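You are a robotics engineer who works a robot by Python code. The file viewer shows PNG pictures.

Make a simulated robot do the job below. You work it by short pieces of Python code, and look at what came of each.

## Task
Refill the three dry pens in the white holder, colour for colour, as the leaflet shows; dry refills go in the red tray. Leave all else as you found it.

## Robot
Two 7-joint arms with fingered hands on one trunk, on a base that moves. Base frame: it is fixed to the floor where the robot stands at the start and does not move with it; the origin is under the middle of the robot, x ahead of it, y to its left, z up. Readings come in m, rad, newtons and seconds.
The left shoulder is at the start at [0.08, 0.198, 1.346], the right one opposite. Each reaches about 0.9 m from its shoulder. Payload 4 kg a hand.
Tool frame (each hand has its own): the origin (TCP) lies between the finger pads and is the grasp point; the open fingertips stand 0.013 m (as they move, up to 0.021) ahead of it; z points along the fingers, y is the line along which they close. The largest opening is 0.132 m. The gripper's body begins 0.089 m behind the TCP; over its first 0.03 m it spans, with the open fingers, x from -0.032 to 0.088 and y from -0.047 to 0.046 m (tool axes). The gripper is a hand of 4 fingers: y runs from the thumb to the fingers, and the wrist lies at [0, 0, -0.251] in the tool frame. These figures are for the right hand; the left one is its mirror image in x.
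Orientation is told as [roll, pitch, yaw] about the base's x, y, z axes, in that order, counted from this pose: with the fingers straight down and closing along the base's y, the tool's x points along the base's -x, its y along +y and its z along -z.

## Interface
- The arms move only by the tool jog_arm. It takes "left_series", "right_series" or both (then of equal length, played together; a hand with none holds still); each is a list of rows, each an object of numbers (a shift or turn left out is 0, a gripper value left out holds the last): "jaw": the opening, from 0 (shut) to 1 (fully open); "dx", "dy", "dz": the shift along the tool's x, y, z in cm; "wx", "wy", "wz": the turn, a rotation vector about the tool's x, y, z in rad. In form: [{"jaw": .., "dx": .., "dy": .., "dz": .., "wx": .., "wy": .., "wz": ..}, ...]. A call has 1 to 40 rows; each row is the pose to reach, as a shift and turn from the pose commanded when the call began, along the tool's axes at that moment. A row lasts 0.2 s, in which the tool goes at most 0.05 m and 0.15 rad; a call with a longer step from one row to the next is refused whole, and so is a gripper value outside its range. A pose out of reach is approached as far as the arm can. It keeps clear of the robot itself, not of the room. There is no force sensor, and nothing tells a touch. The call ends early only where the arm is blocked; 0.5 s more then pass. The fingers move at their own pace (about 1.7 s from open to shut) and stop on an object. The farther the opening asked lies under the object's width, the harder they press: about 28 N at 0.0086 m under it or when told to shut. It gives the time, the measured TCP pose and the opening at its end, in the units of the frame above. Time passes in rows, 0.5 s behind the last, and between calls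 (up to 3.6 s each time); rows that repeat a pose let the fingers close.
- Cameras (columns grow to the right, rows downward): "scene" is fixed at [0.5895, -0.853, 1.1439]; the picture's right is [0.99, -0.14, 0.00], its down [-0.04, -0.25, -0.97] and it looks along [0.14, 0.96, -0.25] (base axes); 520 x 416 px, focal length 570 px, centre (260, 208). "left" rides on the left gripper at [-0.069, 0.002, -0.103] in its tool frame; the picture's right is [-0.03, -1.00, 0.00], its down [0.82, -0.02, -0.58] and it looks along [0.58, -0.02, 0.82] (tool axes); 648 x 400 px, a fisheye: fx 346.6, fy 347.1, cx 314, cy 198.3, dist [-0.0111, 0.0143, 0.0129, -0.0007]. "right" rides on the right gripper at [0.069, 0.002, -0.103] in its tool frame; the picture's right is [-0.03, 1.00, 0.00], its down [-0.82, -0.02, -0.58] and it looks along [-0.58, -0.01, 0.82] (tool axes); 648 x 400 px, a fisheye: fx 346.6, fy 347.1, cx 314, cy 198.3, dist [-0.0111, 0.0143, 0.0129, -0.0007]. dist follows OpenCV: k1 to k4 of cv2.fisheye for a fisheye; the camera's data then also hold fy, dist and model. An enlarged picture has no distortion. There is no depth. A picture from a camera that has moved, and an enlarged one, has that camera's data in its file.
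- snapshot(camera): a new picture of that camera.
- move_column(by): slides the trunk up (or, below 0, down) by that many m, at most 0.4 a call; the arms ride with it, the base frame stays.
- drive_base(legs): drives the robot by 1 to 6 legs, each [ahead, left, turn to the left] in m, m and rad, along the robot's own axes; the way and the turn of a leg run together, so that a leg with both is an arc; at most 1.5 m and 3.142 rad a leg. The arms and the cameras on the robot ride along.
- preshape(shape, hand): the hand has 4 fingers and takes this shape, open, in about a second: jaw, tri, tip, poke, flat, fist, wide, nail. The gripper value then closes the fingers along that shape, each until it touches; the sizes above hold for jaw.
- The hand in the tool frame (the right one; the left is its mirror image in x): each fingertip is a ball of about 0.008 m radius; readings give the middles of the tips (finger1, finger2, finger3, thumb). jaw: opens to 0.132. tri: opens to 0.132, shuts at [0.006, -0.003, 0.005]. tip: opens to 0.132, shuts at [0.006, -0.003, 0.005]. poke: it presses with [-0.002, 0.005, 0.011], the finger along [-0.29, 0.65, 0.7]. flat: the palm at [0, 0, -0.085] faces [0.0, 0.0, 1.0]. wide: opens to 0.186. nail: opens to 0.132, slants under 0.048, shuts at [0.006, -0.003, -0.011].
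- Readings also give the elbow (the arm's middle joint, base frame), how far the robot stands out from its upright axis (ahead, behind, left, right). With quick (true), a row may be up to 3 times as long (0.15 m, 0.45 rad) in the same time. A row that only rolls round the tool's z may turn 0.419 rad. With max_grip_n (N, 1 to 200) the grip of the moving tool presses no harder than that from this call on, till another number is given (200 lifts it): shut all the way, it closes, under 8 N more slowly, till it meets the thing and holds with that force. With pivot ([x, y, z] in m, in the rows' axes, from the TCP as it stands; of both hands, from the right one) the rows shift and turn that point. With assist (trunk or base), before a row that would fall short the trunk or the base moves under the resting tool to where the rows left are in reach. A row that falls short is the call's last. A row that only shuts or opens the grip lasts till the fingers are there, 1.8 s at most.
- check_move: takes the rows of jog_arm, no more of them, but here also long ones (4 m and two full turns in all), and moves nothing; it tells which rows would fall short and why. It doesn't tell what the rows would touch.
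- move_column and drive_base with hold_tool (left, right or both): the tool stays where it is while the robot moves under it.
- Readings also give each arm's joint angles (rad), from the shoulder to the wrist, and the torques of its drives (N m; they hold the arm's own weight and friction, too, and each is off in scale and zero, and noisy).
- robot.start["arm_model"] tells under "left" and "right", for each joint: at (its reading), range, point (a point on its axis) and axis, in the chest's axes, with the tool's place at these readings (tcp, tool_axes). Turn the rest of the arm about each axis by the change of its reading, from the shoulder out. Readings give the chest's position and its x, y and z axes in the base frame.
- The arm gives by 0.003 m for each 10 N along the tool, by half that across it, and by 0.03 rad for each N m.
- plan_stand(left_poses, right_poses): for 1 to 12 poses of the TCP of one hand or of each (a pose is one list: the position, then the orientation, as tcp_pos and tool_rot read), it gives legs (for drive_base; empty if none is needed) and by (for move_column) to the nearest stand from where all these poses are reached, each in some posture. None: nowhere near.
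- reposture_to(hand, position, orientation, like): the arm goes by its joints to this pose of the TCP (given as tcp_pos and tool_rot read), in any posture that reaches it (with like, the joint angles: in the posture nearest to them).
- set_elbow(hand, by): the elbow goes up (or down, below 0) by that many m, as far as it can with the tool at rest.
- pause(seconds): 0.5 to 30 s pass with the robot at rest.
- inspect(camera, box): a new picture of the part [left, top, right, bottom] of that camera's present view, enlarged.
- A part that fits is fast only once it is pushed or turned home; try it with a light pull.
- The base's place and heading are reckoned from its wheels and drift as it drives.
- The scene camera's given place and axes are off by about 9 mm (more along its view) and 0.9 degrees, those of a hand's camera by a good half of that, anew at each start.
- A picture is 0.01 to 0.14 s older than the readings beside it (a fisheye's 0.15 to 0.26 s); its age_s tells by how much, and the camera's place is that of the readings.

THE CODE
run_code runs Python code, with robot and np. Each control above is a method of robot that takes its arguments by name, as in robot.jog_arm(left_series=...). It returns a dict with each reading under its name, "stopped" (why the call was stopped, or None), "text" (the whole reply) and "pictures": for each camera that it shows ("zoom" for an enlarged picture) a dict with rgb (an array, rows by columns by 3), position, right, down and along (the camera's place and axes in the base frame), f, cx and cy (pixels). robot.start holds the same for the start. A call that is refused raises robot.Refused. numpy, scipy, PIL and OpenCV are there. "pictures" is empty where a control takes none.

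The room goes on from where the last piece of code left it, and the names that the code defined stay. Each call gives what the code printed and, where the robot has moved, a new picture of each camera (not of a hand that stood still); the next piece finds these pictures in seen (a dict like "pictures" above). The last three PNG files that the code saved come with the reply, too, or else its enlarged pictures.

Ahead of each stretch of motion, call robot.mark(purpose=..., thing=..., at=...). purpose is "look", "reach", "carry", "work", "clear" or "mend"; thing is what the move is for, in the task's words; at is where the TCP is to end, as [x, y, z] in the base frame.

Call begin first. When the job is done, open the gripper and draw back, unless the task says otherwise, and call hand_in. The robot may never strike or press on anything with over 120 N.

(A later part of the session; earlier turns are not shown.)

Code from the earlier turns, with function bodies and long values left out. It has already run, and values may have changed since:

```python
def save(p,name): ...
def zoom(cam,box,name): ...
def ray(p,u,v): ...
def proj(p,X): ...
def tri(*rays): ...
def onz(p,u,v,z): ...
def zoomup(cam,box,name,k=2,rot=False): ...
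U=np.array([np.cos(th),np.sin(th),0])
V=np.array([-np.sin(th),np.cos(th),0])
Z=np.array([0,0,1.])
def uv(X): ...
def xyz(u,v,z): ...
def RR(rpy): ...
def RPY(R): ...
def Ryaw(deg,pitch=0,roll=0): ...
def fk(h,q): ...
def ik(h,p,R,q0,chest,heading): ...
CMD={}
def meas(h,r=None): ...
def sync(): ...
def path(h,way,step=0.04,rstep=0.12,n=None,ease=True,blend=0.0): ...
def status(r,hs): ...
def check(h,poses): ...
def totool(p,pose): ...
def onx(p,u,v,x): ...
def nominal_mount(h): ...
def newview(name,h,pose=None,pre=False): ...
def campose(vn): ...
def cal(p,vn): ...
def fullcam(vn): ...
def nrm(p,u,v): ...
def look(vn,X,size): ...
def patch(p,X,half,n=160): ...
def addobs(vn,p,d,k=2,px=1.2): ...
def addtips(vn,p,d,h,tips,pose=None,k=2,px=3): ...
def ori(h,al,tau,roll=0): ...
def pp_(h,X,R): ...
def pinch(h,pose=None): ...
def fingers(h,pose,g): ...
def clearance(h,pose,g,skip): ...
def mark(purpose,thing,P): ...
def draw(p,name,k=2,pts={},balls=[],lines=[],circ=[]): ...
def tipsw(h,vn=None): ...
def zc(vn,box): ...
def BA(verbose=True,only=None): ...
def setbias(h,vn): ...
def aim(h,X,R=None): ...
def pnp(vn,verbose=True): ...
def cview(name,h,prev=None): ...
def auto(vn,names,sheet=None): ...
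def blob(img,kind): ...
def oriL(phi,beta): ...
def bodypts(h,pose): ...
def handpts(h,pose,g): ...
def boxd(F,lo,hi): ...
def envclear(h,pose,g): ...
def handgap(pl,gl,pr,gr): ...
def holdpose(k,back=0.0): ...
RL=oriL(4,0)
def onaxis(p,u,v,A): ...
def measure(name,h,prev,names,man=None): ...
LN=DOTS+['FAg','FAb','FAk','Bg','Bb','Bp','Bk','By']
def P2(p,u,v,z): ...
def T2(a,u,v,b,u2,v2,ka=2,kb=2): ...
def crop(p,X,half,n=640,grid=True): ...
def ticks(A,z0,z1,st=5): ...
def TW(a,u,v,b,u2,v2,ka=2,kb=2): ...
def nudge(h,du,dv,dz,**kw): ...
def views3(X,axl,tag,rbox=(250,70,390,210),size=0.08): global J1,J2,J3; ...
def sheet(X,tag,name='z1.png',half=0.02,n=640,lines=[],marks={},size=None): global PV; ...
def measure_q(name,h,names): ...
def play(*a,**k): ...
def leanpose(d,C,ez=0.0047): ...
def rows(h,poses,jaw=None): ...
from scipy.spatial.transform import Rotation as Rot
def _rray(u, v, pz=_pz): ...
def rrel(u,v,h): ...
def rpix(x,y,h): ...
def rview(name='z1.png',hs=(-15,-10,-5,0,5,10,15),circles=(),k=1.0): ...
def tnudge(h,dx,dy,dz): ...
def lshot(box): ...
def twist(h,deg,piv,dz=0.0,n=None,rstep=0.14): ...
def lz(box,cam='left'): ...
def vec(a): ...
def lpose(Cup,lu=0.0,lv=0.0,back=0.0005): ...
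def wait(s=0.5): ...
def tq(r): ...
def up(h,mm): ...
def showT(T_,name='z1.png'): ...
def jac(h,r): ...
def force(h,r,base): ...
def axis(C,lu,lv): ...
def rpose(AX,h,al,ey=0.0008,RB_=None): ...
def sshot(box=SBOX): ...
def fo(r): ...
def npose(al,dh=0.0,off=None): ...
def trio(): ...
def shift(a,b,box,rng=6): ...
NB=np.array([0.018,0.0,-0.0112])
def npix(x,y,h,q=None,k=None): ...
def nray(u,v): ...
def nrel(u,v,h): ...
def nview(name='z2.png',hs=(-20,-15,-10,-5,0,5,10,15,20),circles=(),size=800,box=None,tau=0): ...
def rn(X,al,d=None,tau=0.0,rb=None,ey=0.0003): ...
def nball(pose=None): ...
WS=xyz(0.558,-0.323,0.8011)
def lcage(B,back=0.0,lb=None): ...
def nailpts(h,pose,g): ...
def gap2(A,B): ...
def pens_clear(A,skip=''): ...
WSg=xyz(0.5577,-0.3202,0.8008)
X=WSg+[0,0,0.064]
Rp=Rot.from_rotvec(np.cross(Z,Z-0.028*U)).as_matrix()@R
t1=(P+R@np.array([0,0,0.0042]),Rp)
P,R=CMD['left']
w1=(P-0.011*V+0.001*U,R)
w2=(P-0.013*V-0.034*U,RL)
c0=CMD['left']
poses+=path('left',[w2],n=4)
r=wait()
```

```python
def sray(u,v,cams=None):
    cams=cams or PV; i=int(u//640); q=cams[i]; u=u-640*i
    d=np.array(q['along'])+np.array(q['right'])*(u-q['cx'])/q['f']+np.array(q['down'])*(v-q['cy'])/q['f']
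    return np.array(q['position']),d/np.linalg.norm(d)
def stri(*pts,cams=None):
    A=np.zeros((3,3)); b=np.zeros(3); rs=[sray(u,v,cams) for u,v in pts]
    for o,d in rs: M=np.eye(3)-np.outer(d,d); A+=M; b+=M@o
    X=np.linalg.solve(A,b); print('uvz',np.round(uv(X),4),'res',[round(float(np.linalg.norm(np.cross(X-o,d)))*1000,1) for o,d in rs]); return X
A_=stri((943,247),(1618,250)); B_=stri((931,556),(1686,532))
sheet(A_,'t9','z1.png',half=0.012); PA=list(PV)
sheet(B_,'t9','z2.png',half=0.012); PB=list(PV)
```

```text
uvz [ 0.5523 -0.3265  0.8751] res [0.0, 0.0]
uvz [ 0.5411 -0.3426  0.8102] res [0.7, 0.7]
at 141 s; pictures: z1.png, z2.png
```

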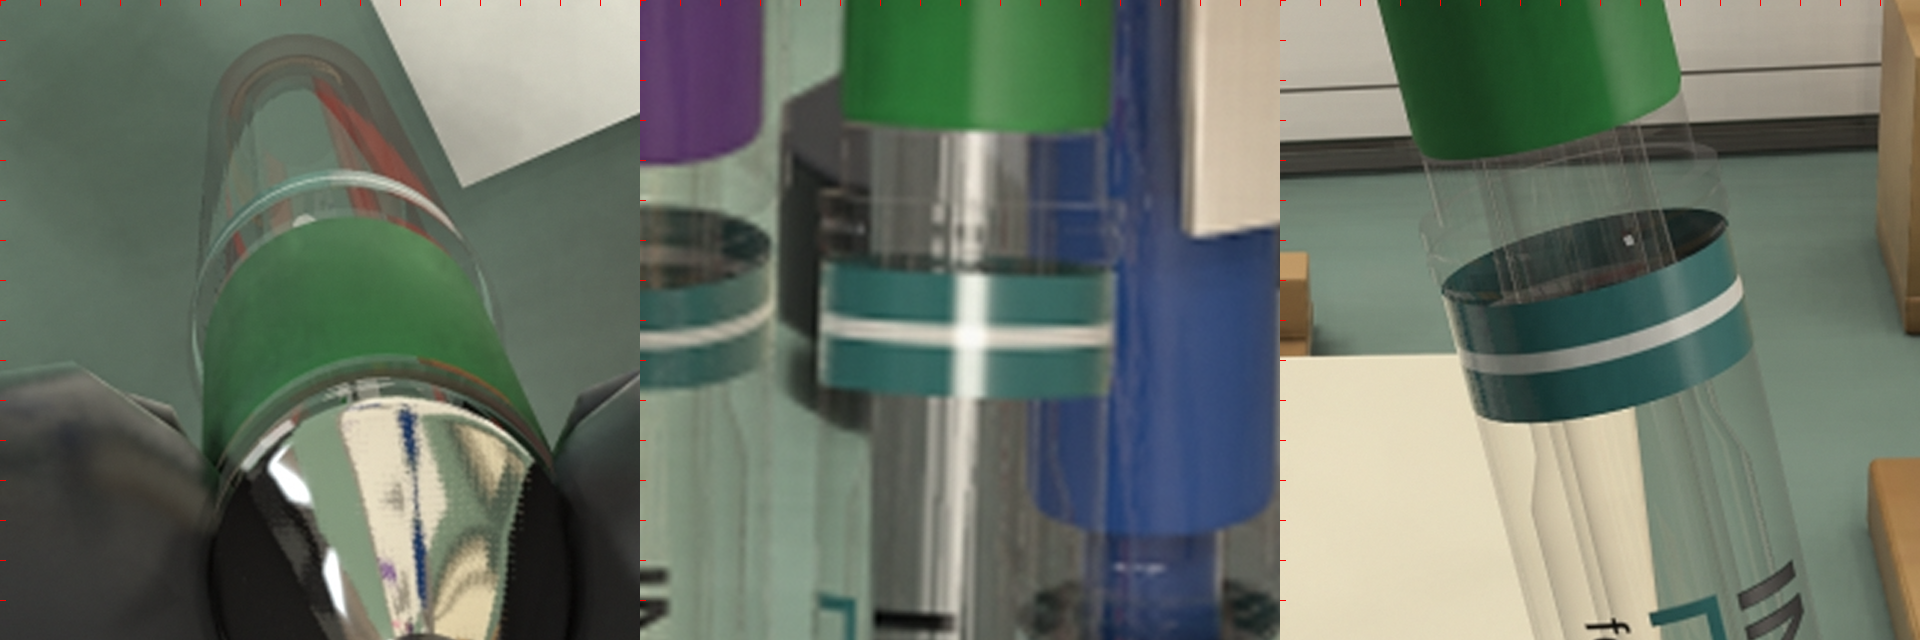

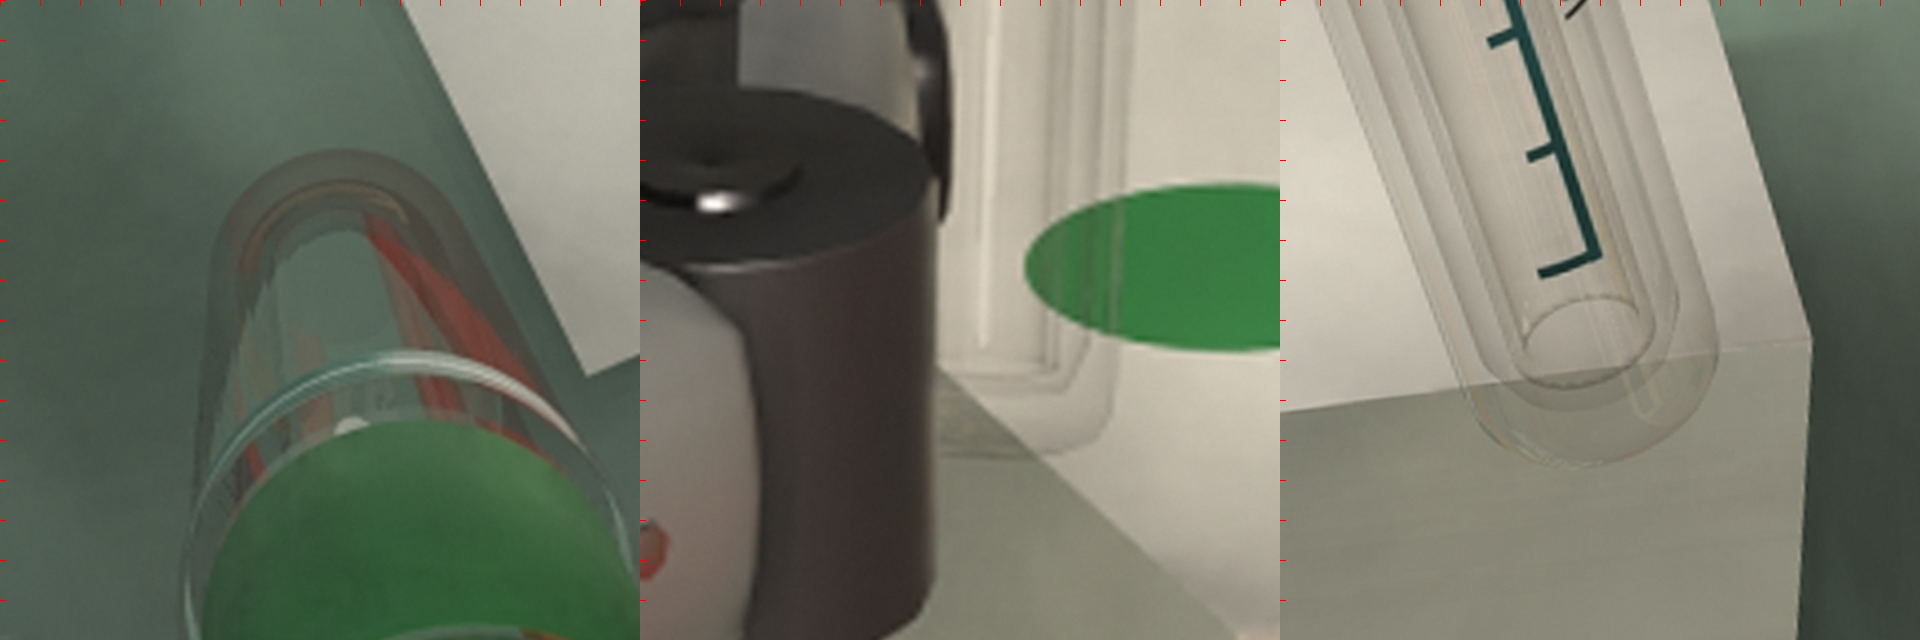

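```python
A_=stri((967,326),(1601,320),cams=PA); B_=stri((984,365),(1586,340),cams=PB)
d=(A_-B_)/np.linalg.norm(A_-B_); print(np.degrees(np.arccos(d[2])),np.linalg.norm(A_-B_))
Bot=B_-0.0032*d
Q=Rot.from_rotvec(np.cross(d,Z)/np.linalg.norm(np.cross(d,Z))*np.arccos(d[2])).as_matrix()
P,R=CMD['right']
def moved(frac,target):
    Qf=Rot.from_rotvec(Rot.from_matrix(Q).as_rotvec()*frac).as_matrix()
    return (target+Qf@(P-Bot),Qf@R)
WS0=xyz(0.558,-0.323,0.8006)
poses=[moved(f,Bot+(WS0+[0,0,0.003]-Bot)*f+[0,0,0.002*np.sin(np.pi*f)]) for f in (0.1,0.3,0.55,0.8,0.95,1.0)]
print(uv(Bot)); check('right',poses)
print(gap2(nailpts('left',CMD['left'],0.033),nailpts('right',poses[-1],0.006)),gap2(nailpts('left',lcage(WS0),0.014),nailpts('right',poses[-1],0.006)),pens_clear(nailpts('right',poses[-1],0.006)))
mark('mend','green pen',poses[-1][0])
r=play(right=poses); r=wait(); fo(r)
sheet(WS0+[0,0,0.004],'t9','z1.png',half=0.016,marks={'c':WS0}); PB=list(PV)
sheet(WS0+[0,0,0.075],'t9','z2.png',half=0.016,marks={'c':WS0+[0,0,0.075]}); PA=list(PV)
```

```text
uvz [ 0.5526 -0.3265  0.8749] res [0.1, 0.1]
uvz [ 0.5423 -0.3423  0.808 ] res [0.0, 0.0]
15.700117701260746 0.0694533562945637
[ 0.5418 -0.343   0.8049]
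every row is in reach
right fingertips at the last pose, as now bent (base frame): [[0.649, -0.1, 0.915], [0.644, -0.135, 0.907], [0.632, -0.135, 0.906], [0.628, -0.1, 0.914]]
0.025769345401409058 0.017186712198469102 8.8
right t 142.7 uvz [ 0.5507 -0.3419  0.901 ] err mm(uvz) [-2.6 -1.4  0.9] rot err [ 0.002 -0.008 -0.004] gap 0.0019
  tips [[0.0181, 0.0097, -0.0111], [-0.0185, 0.0059, -0.0121], [-0.0183, -0.0065, -0.0115], [0.0178, -0.0121, -0.0115]] 
  q [0.019, -0.768, 0.876, 1.822, 2.592, 2.22, 2.787] chest [0.2581, -0.101, 1.3523]
143.2 L [ 0.5 -0.3  0. ] R [-0.7  1.1 -2.2] j7 0.22 gap 0.0019 [0.0181, 0.0097, -0.0111] [0.0178, -0.0121, -0.0115]
at 143 s; pictures: scene, right, z1.png, z2.png
```

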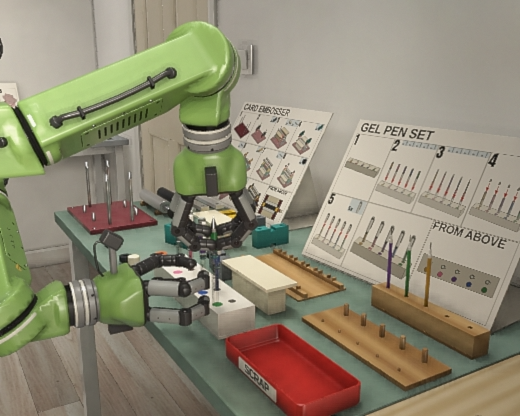

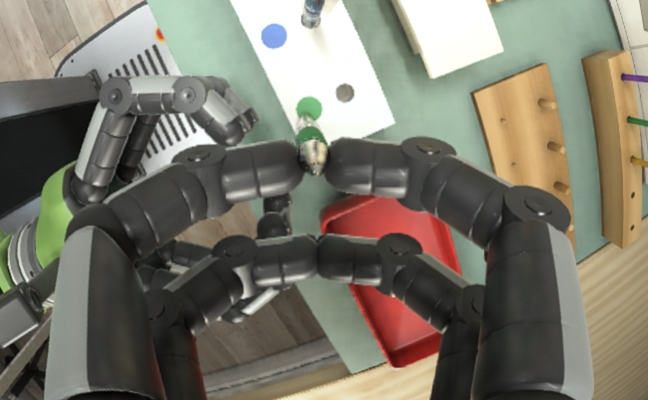

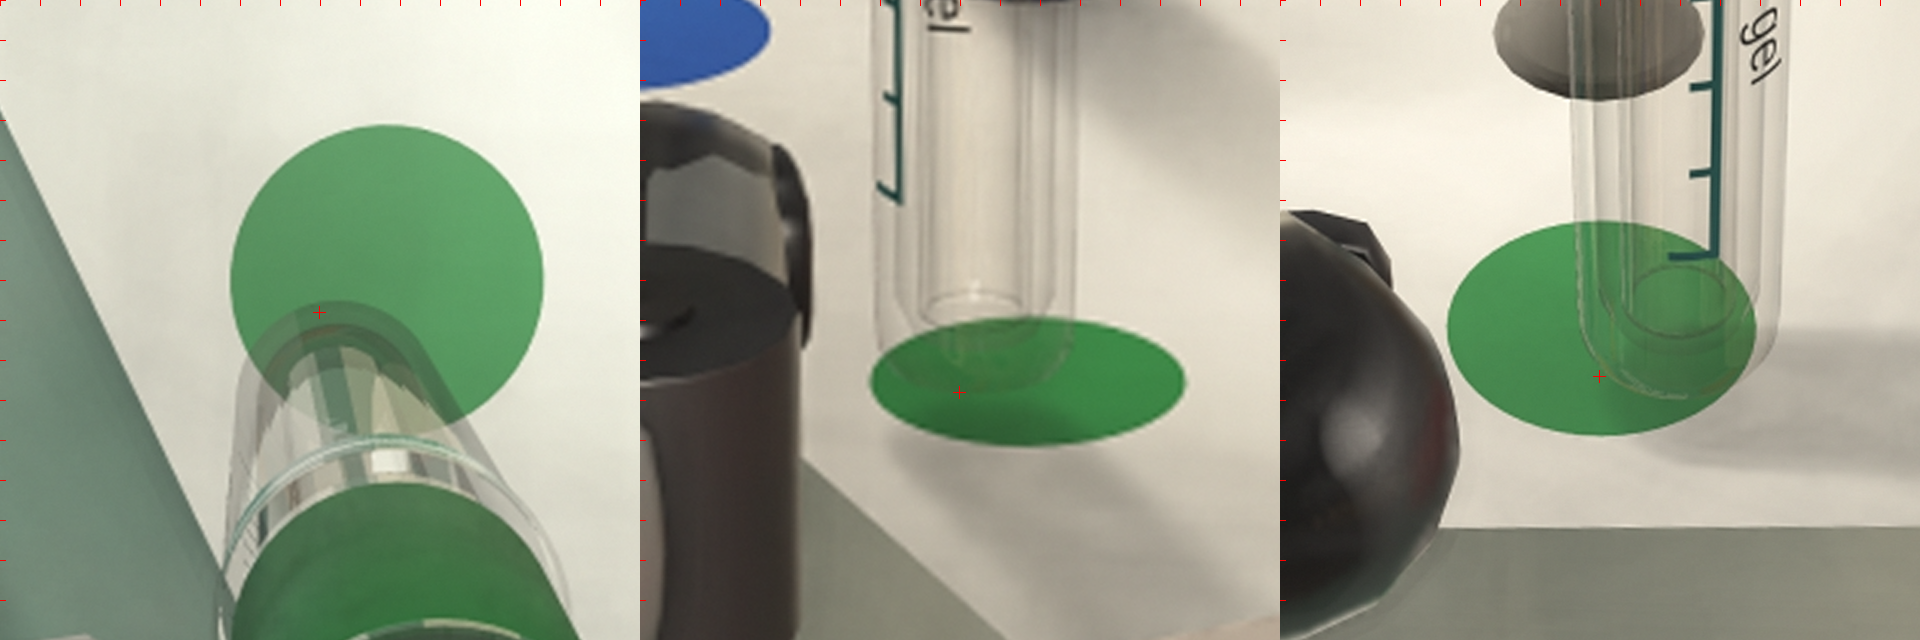

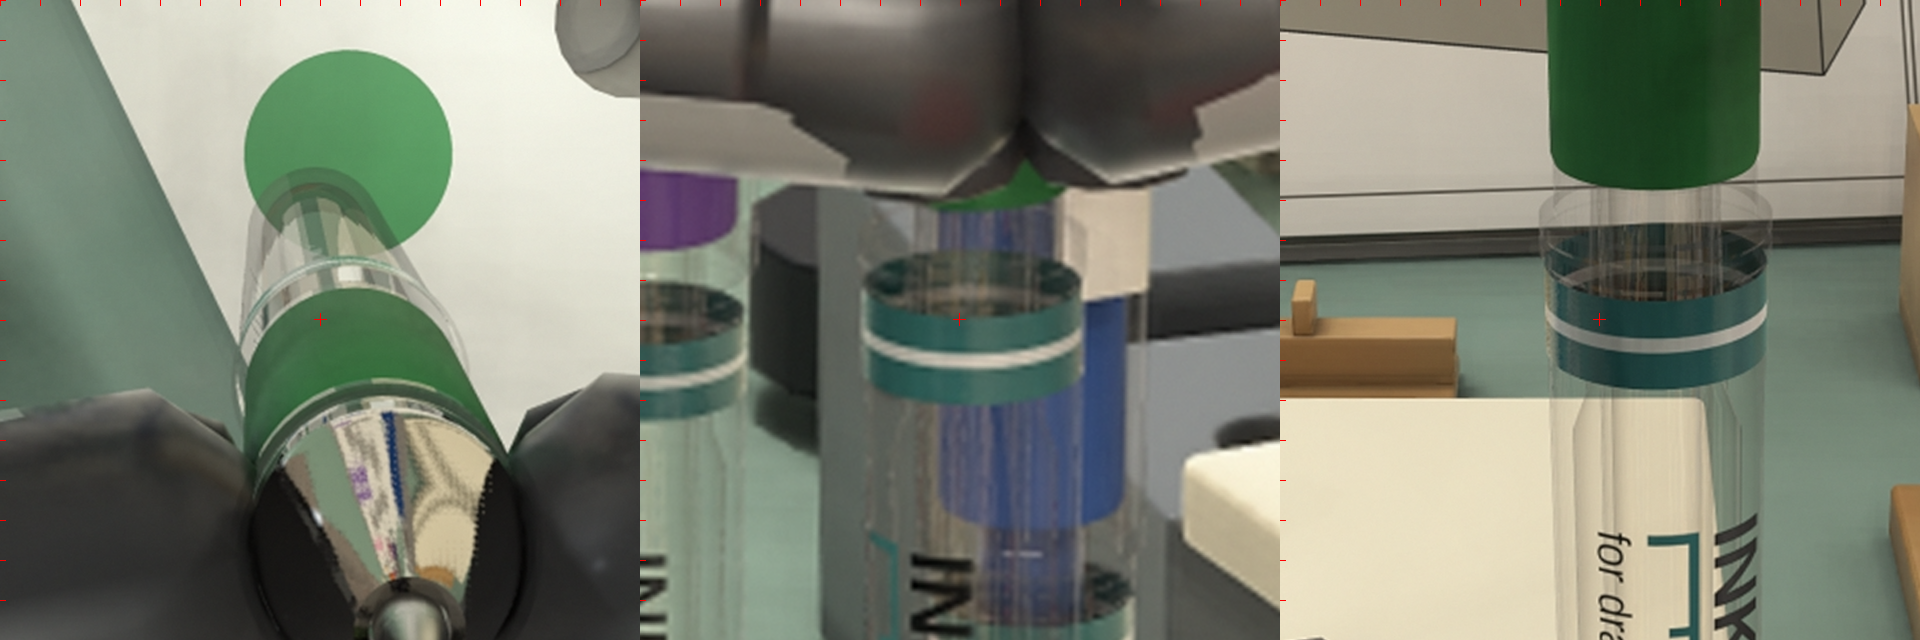

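```python
A_=stri((973,328),(1656,314),cams=PA); B_=stri((974,308),(1678,300),cams=PB)
d=(A_-B_)/np.linalg.norm(A_-B_); Bot=B_-0.0032*d; print(uv(Bot),d@U,d@V)
drop=Bot[2]-0.8006
t1=up('right',-(drop*1000+1.0))
Bw=Bot.copy(); Bw[2]=0.8006
def lcage2(B,d=Z,zb=4.3,back=0.0,lb=(0.0012,0.0015,0.0008),hup=0.046):
    R=Rot.from_rotvec(np.cross(Z,d)).as_matrix()@RL
    return (B+hup*d-R@np.array([0,0,0.0055-0.0178+zb/1000+back])-vec(np.array(lb)),R)
LW=lcage2(Bw,d)
lposes=path('left',[lcage2(Bw,d,back=0.016),LW],n=6)
rposes=path('right',[t1],n=3); rposes+=[t1]*(len(lposes)-len(rposes))
mark('reach','green pen barrel',LW[0])
r=play(left=lposes,right=rposes,ljaw=[0.2,0.16,0.125,0.125,0.125,0.125]); r=wait(); fo(r)
measure('L','left',None,LN)
X=Bw+0.064*d
sheet(X,'t9','z1.png',half=0.025,marks={'c':X})
sheet(Bw+[0,0,0.004],'t9','z2.png',half=0.016,marks={'c':Bw})
```

```text
uvz [ 0.5574 -0.3258  0.8762] res [0.0, 0.0]
uvz [ 0.5569 -0.3268  0.807 ] res [0.0, 0.0]
[ 0.5569 -0.3269  0.8038] 0.0066479445082409635 0.01528476219353565
left t 144.9 uvz [ 0.5644 -0.3273  0.8466] err mm(uvz) [0.5 1.  0.9] rot err [ 0.003 -0.005  0.001] gap 0.0144
  tips [[-0.018, 0.0155, -0.0107], [0.0183, 0.0141, -0.0107], [0.0173, -0.0152, -0.0108], [-0.0181, -0.0157, -0.0112]] 
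  q [-1.461, 0.038, 0.099, 0.941, 0.969, 1.724, -0.016] chest [0.2581, -0.1008, 1.3523]
right t 144.9 uvz [ 0.5518 -0.3434  0.8968] err mm(uvz) [-1.4 -2.8  0.9] rot err [ 0.002 -0.008 -0.004] gap 0.0019
  tips [[0.0181, 0.0097, -0.0111], [-0.0185, 0.0059, -0.0121], [-0.0183, -0.0065, -0.0115], [0.0178, -0.0121, -0.0115]] 
  q [0.019, -0.761, 0.866, 1.819, 2.599, 2.204, 2.796] chest [0.2581, -0.1008, 1.3523]
145.4 L [-0.1 -0.   0.3] R [-0.7  1.2 -3.3] j7 0.19 gap 0.0019 [0.0181, 0.0097, -0.0111] [0.0178, -0.0121, -0.0115]
L auto ['dotk', 'FAb', 'FAk', 'Bk', 'By']
L e [-0.3  1.5  2.1  4.4 -2.5  5.1] sd [0.2 0.9 0.7 1.4 2.  2.5] res {'dotk': 0.2, 'FAb': 0.3, 'FAk': 0.1, 'Bk': 0.3, 'By': 0.0}
true pinch [ 0.5698 -0.3269  0.8658] minus cmd [0.2 1.5 2.1]
at 145 s; pictures: scene, right, left, z1.png, z2.png
```

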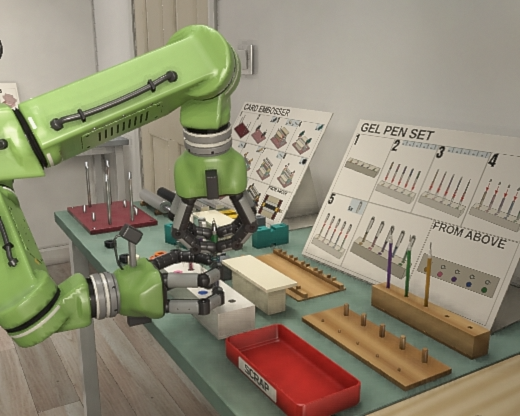

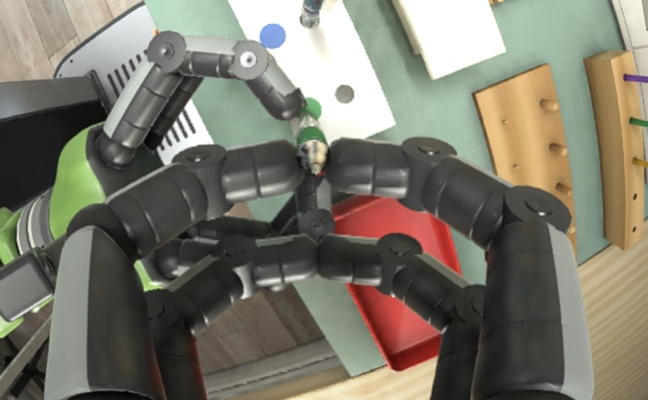

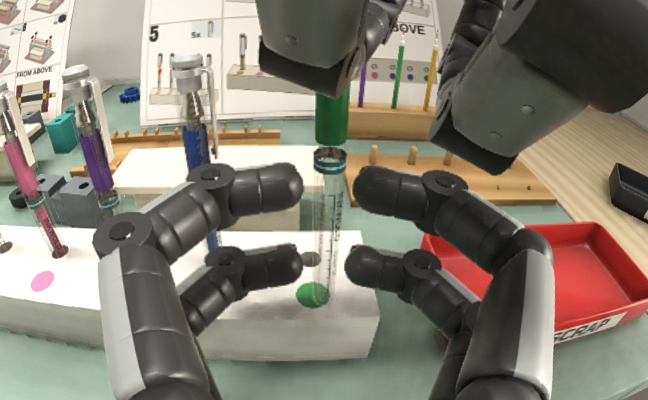

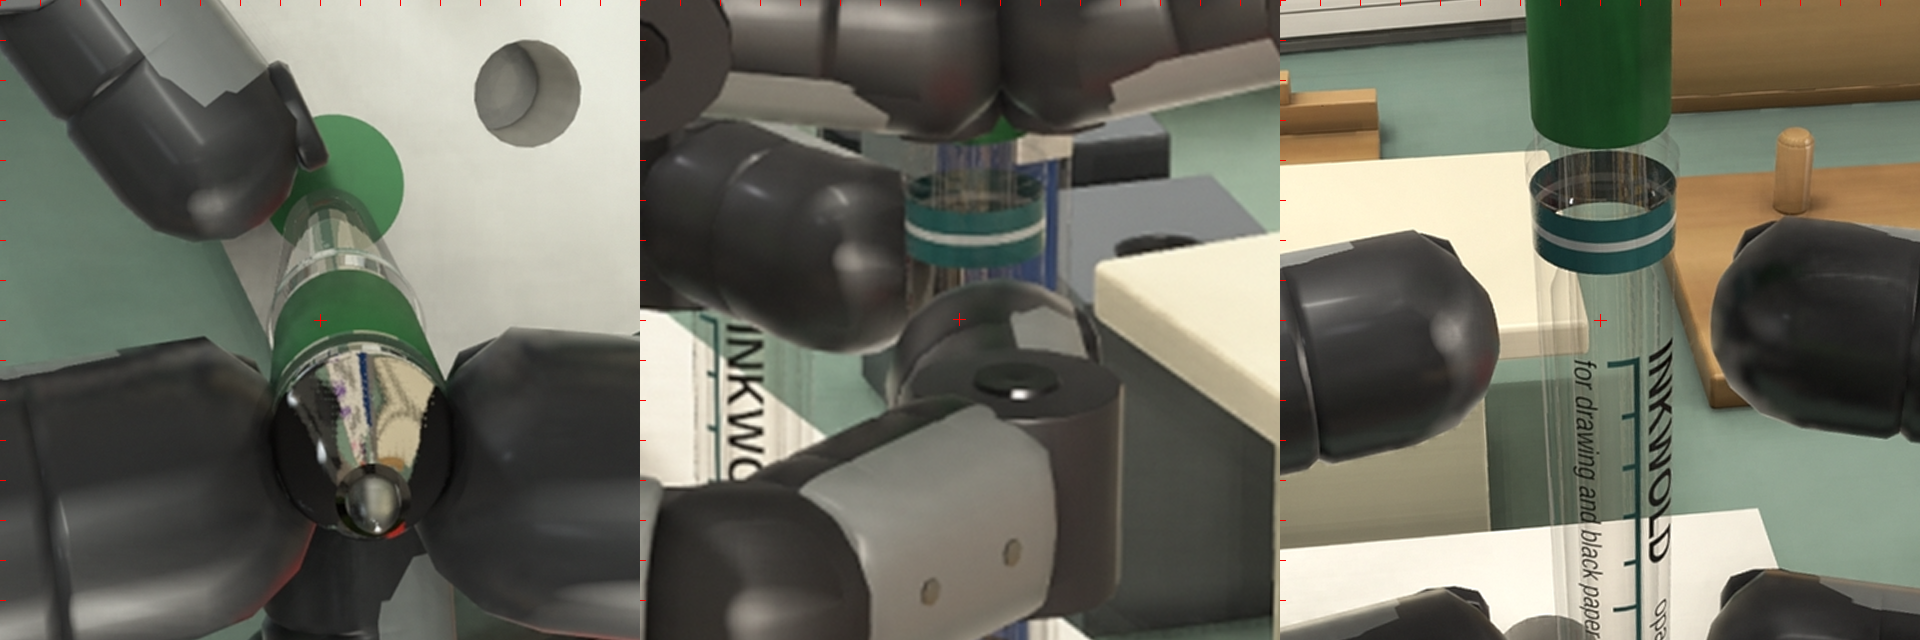

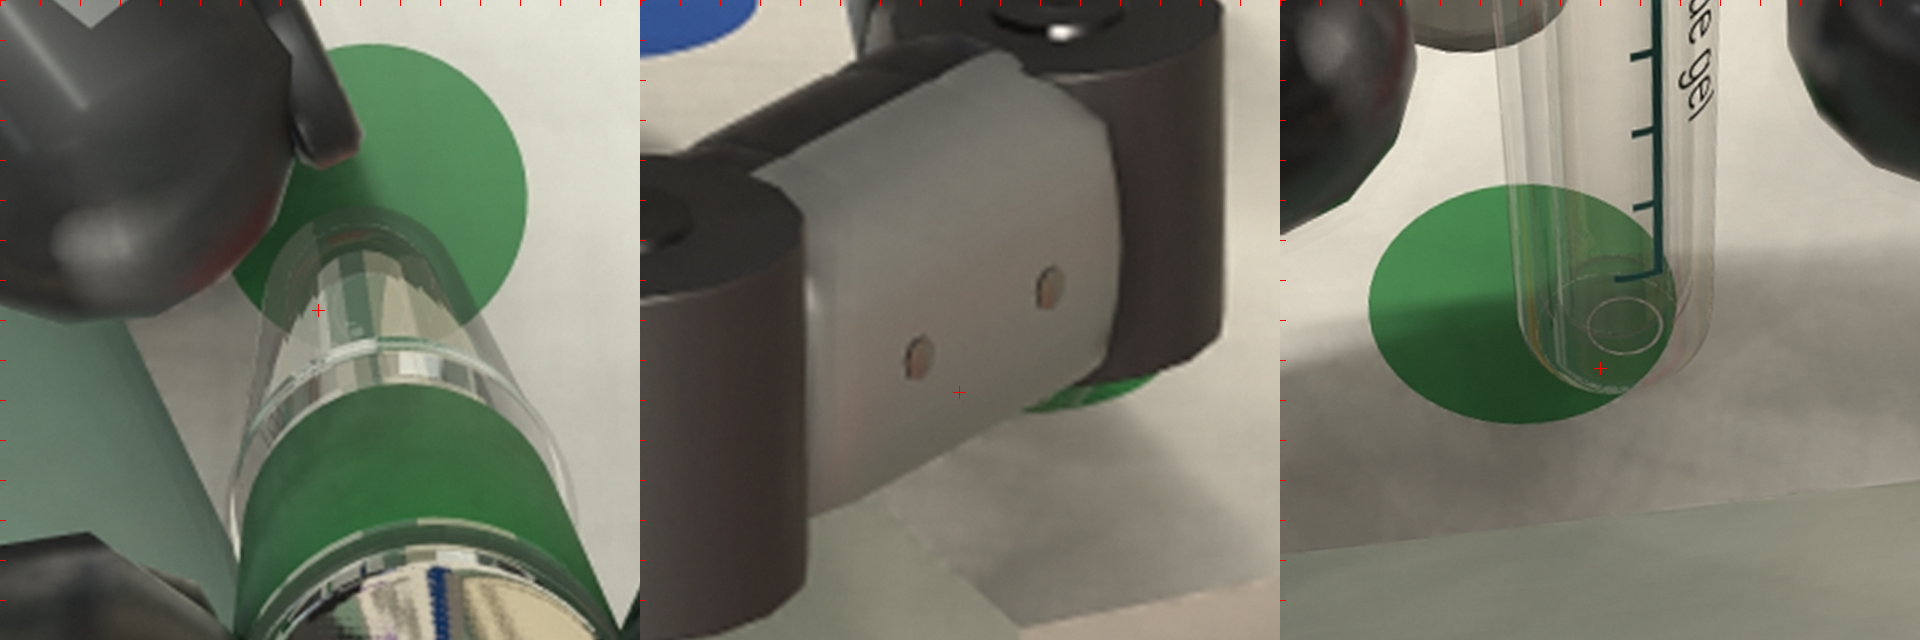

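```python
t1=tnudge('left',0.8,-0.3,1.8); t2=up('right',-0.8)
r=play(left=[t1],right=[t2],quiet=True)
r=play(left=[t1],ljaw=0,max_grip_n=22); r=wait(); fo(r)
measure('L','left',None,LN)
p=zoomup('right',[270,80,360,150],'z2.png')
sheet(X,'t9','z1.png',half=0.025,marks={'c':X})
```

```text
left t 147.5 uvz [ 0.5655 -0.3252  0.8444] err mm(uvz) [-0.3  3.5 -0.5] rot err [ 0.005 -0.004 -0.003] gap 0.0052
  tips [[-0.0182, 0.0092, -0.0115], [0.0176, 0.0114, -0.0114], [0.0178, -0.0094, -0.0111], [-0.0183, -0.0099, -0.011]] 
  q [-1.456, 0.044, 0.096, 0.932, 0.967, 1.717, -0.007] chest [0.258, -0.1009, 1.3523]
148.0 L [ 0.  -1.   0.5] R [-0.4  1.9 -4.3] j7 0.17 gap 0.0015 [0.0181, 0.0097, -0.0111] [0.0175, -0.0103, -0.0099]
L auto ['dotk', 'FAb', 'FAk', 'Bp', 'Bk', 'By']
L e [-0.4  1.6  1.8  3.7 -1.9  6.7] sd [0.2 0.9 0.7 1.4 2.  2.5] res {'dotk': 0.2, 'FAb': 0.5, 'FAk': 0.1, 'Bp': 0.5, 'Bk': 0.2, 'By': 0.1}
true pinch [ 0.5716 -0.3271  0.8647] minus cmd [0.2 1.7 1.8]
at 148 s; pictures: scene, left, z2.png, z1.png
```

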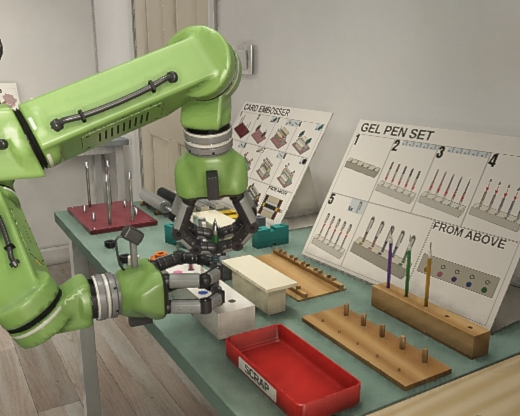

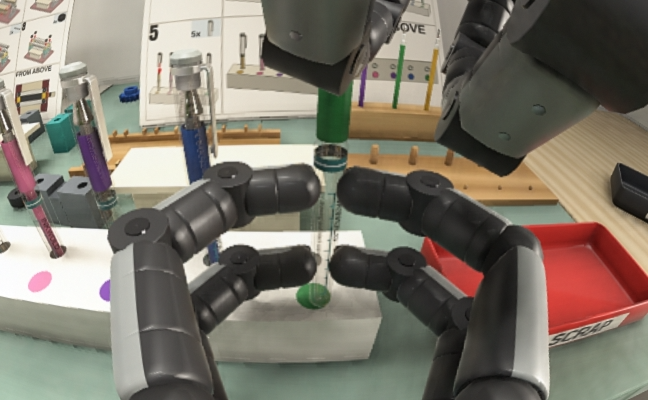

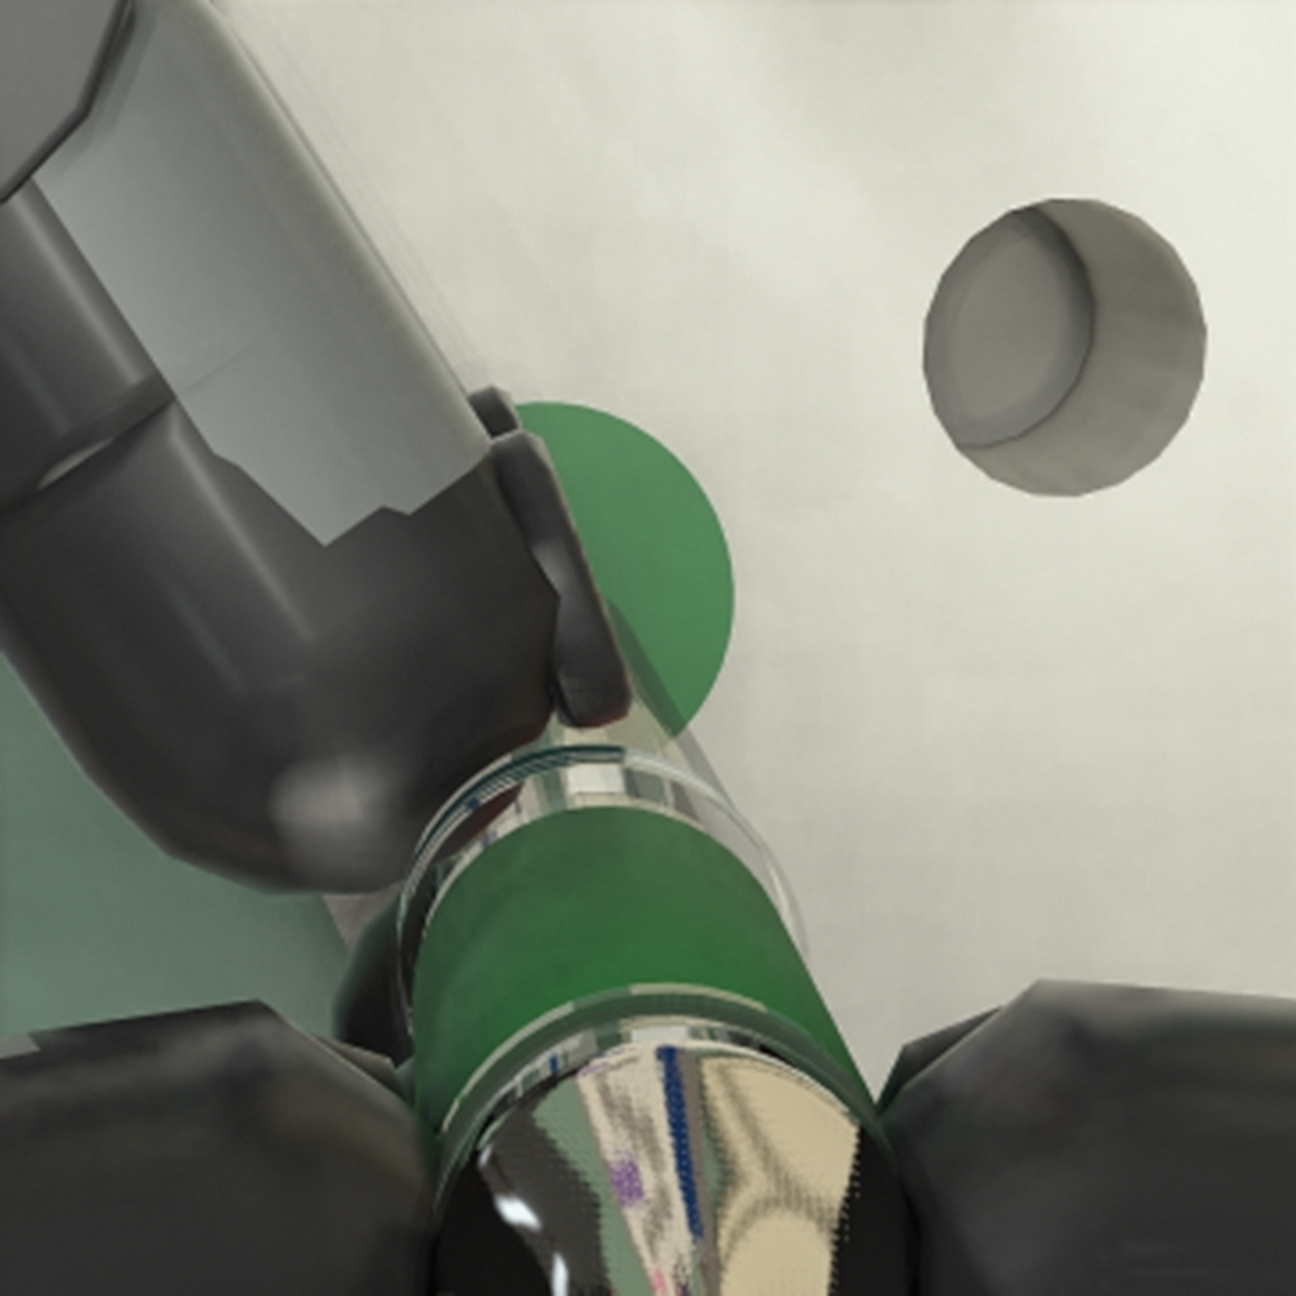

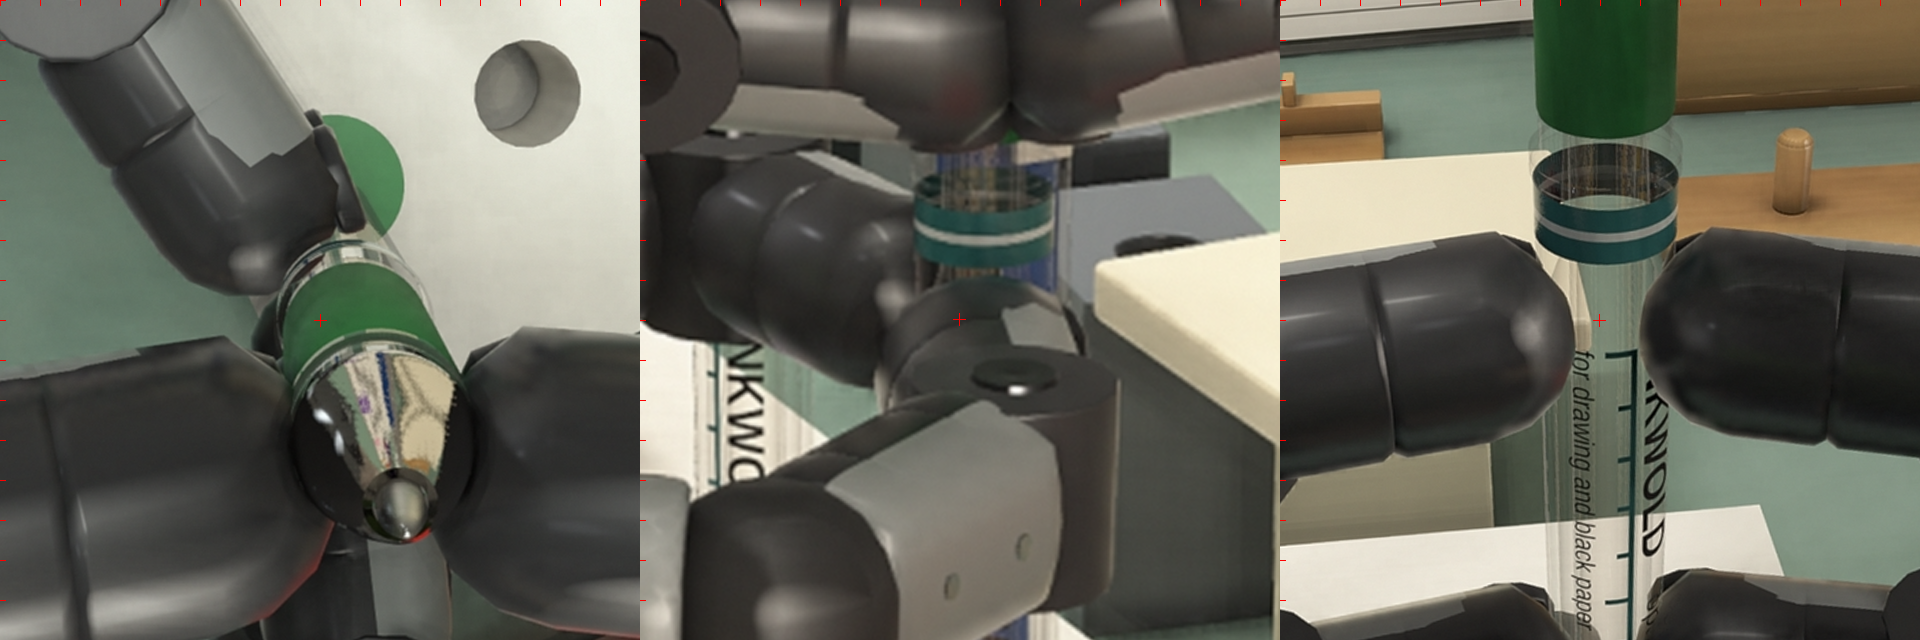

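```python
LWg=CMD['left']
CB=Bw+0.1137*d+0.0018*U-0.0005*V      # rough place of the cone's rim
hv=rn(CB+[0,0,0.034],-90)
poses=[CMD['right']]+path('right',[up('right',14),hv],n=5,blend=0.004)
mark('reach','cone of the green pen',rn(CB+[0,0,0.0093],-90)[0])
r=play(right=poses,rjaw=0.115); r=wait(); fo(r)
sheet(CB+[0,0,0.003],'t9','z1.png',half=0.018,marks={'c':CB}); PA=list(PV)
sheet(Bw+[0,0,0.073],'t9','z2.png',half=0.018,marks={'c':Bw+[0,0,0.073]}); PB=list(PV)
nview('z3.png',hs=(-35,-30,-25,-20,-15,-10),box=[250,85,380,165])
```

```text
right t 150.5 uvz [ 0.5544 -0.3405  0.9363] err mm(uvz) [ 0.6  0.6 -1.1] rot err [-0.001 -0.009 -0.004] gap 0.0145
  tips [[0.0178, 0.0155, -0.0106], [-0.0178, 0.0147, -0.0105], [-0.018, -0.0153, -0.0113], [0.0181, -0.0156, -0.0116]] 
  q [-0.195, -0.791, 1.239, 1.539, 2.059, 2.615, 2.616] chest [0.2583, -0.1008, 1.3523]
151.0 L [-0.3  0.1  0.3] R [-0.4 -0.3 -0.4] j7 0.19 gap 0.0145 [0.0178, 0.0155, -0.0106] [0.0181, -0.0156, -0.0116]
at 151 s; pictures: scene, right, z1.png, z2.png, z3.png
```

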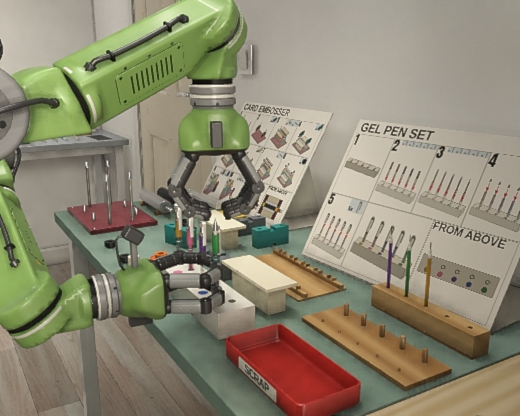

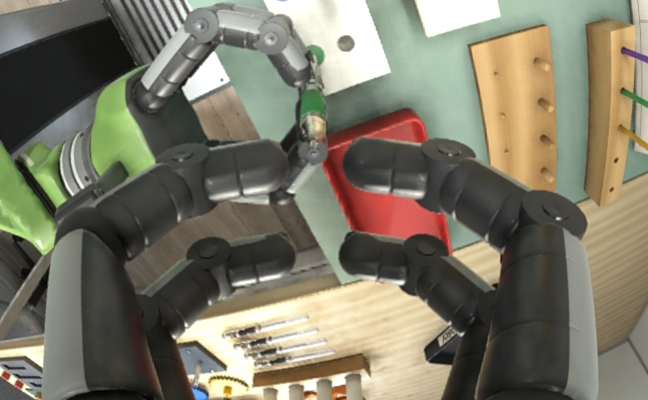

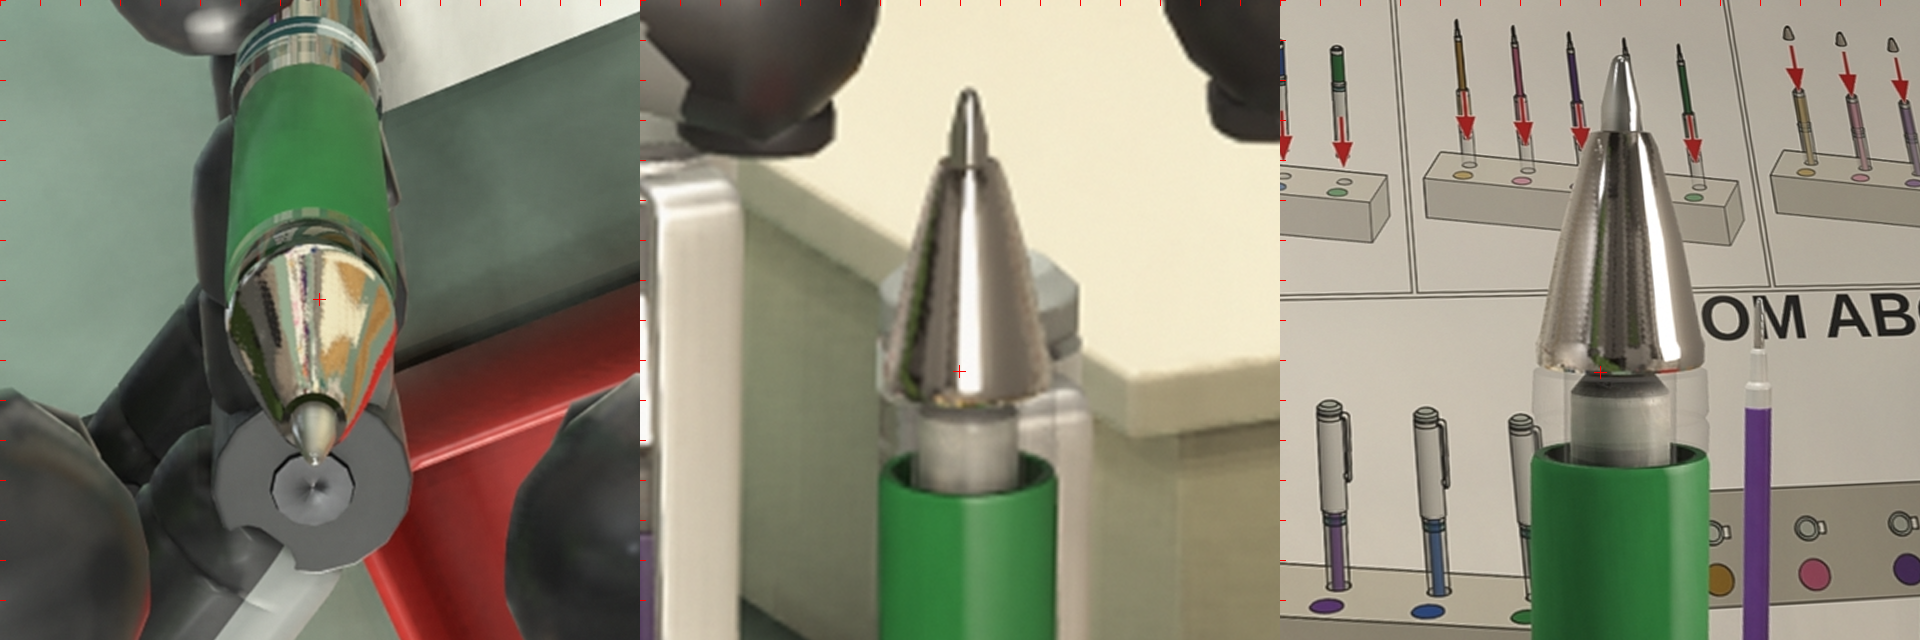

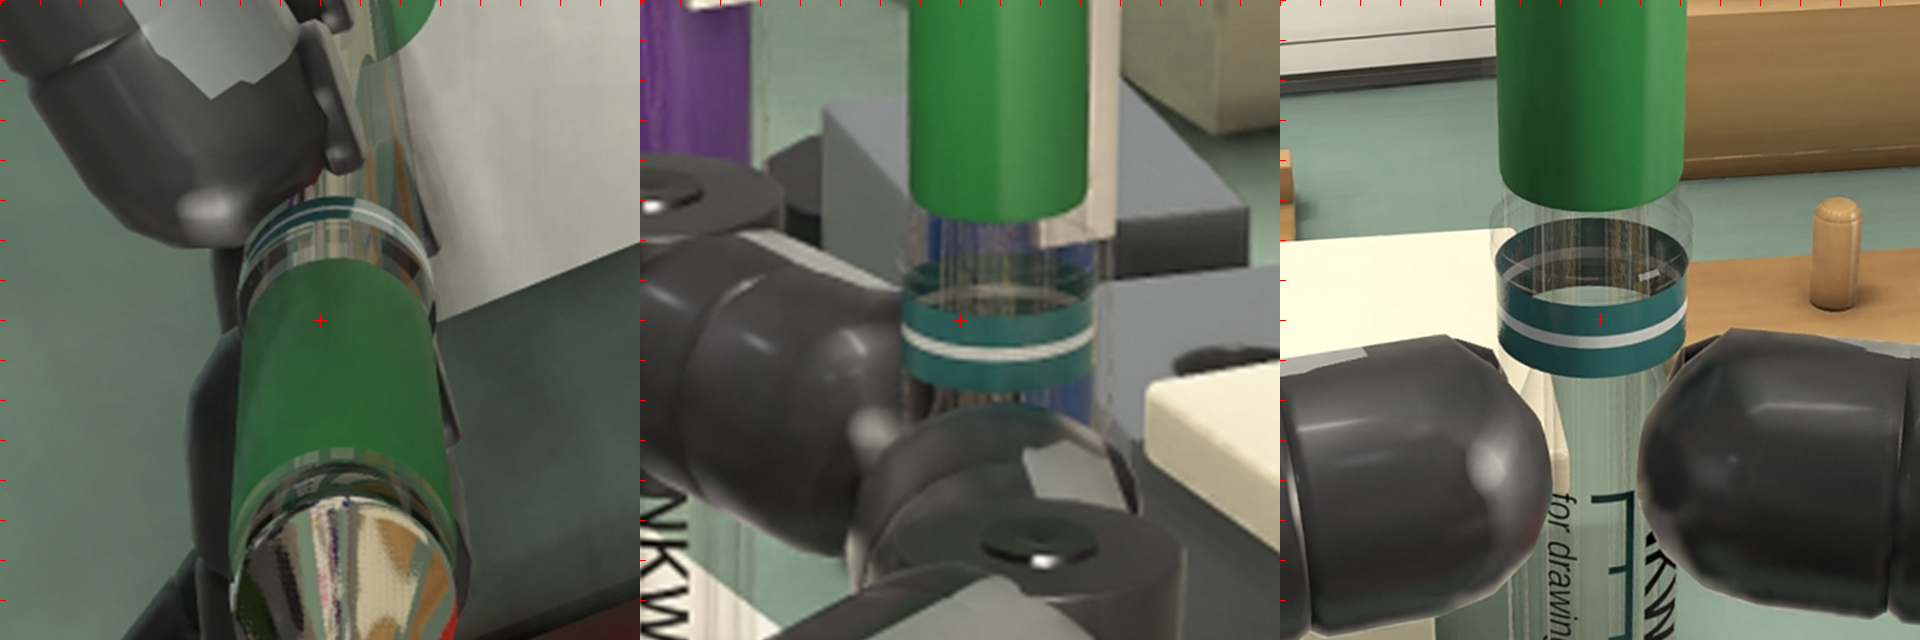

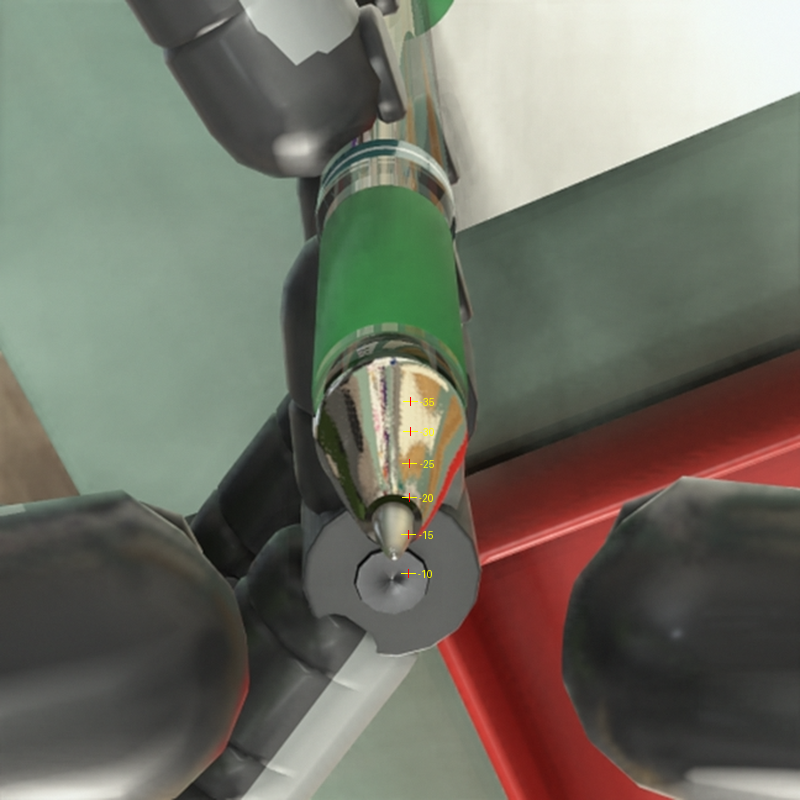

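```python
CB=stri((967,381),(1620,364),cams=PA); RG=stri((997,328),(1592,306),cams=PB)
d=(CB-RG)/np.linalg.norm(CB-RG); print(d@U,d@V)
e=nrel(395,556,-17.2); print(e)
P,R=CMD['right']
cmd_on=nball()+R@np.array([e[0],e[1],0])/1000     # commanded ball point that stands on the axis
off=cmd_on-(CB+0.034*d); off[2]=0.0003; print('cmd minus true',off@U,off@V)
def rcone(al,h=0.0093,off_=None):
    R=Rot.from_rotvec(np.cross(Z,d)).as_matrix()@ori('right',al,0)
    return (CB+h*d+(off if off_ is None else off_)-R@NB,R)
tg=rcone(-92)
r=play(right=path('right',[tg],n=4),rjaw=0.09); r=wait(); fo(r)
nview(circles=[(-9.3,4.6),(3.4,1.8)])
sheet(CB+[0,0,0.005],'t9','z1.png',half=0.016,marks={'c':CB})
```

```text
uvz [ 0.5593 -0.3269  0.9144] res [0.4, 0.4]
uvz [ 0.5594 -0.3268  0.8729] res [0.2, 0.2]
-0.0005352270012470569 -0.0012527686361214106
[-2.45 -0.91]
cmd minus true -0.0006737543411844072 0.0006277246996098151
right t 152.2 uvz [ 0.5508 -0.3442  0.9102] err mm(uvz) [-0.6 -1.5 -2.6] rot err [-0.002 -0.005  0.001] gap 0.0113
  tips [[0.0181, 0.0129, -0.0109], [-0.018, 0.0122, -0.0112], [-0.0186, -0.0139, -0.0108], [0.0179, -0.0143, -0.011]] 
  q [-0.188, -0.742, 1.101, 1.59, 2.126, 2.532, 2.705] chest [0.2584, -0.1008, 1.3523]
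152.7 L [ 0.1 -0.3  0. ] R [-1.7 -0.6  0.2] j7 0.16 gap 0.0112 [0.0181, 0.0129, -0.0109] [0.0179, -0.0143, -0.011]
at 153 s; pictures: scene, right, z2.png, z1.png
```

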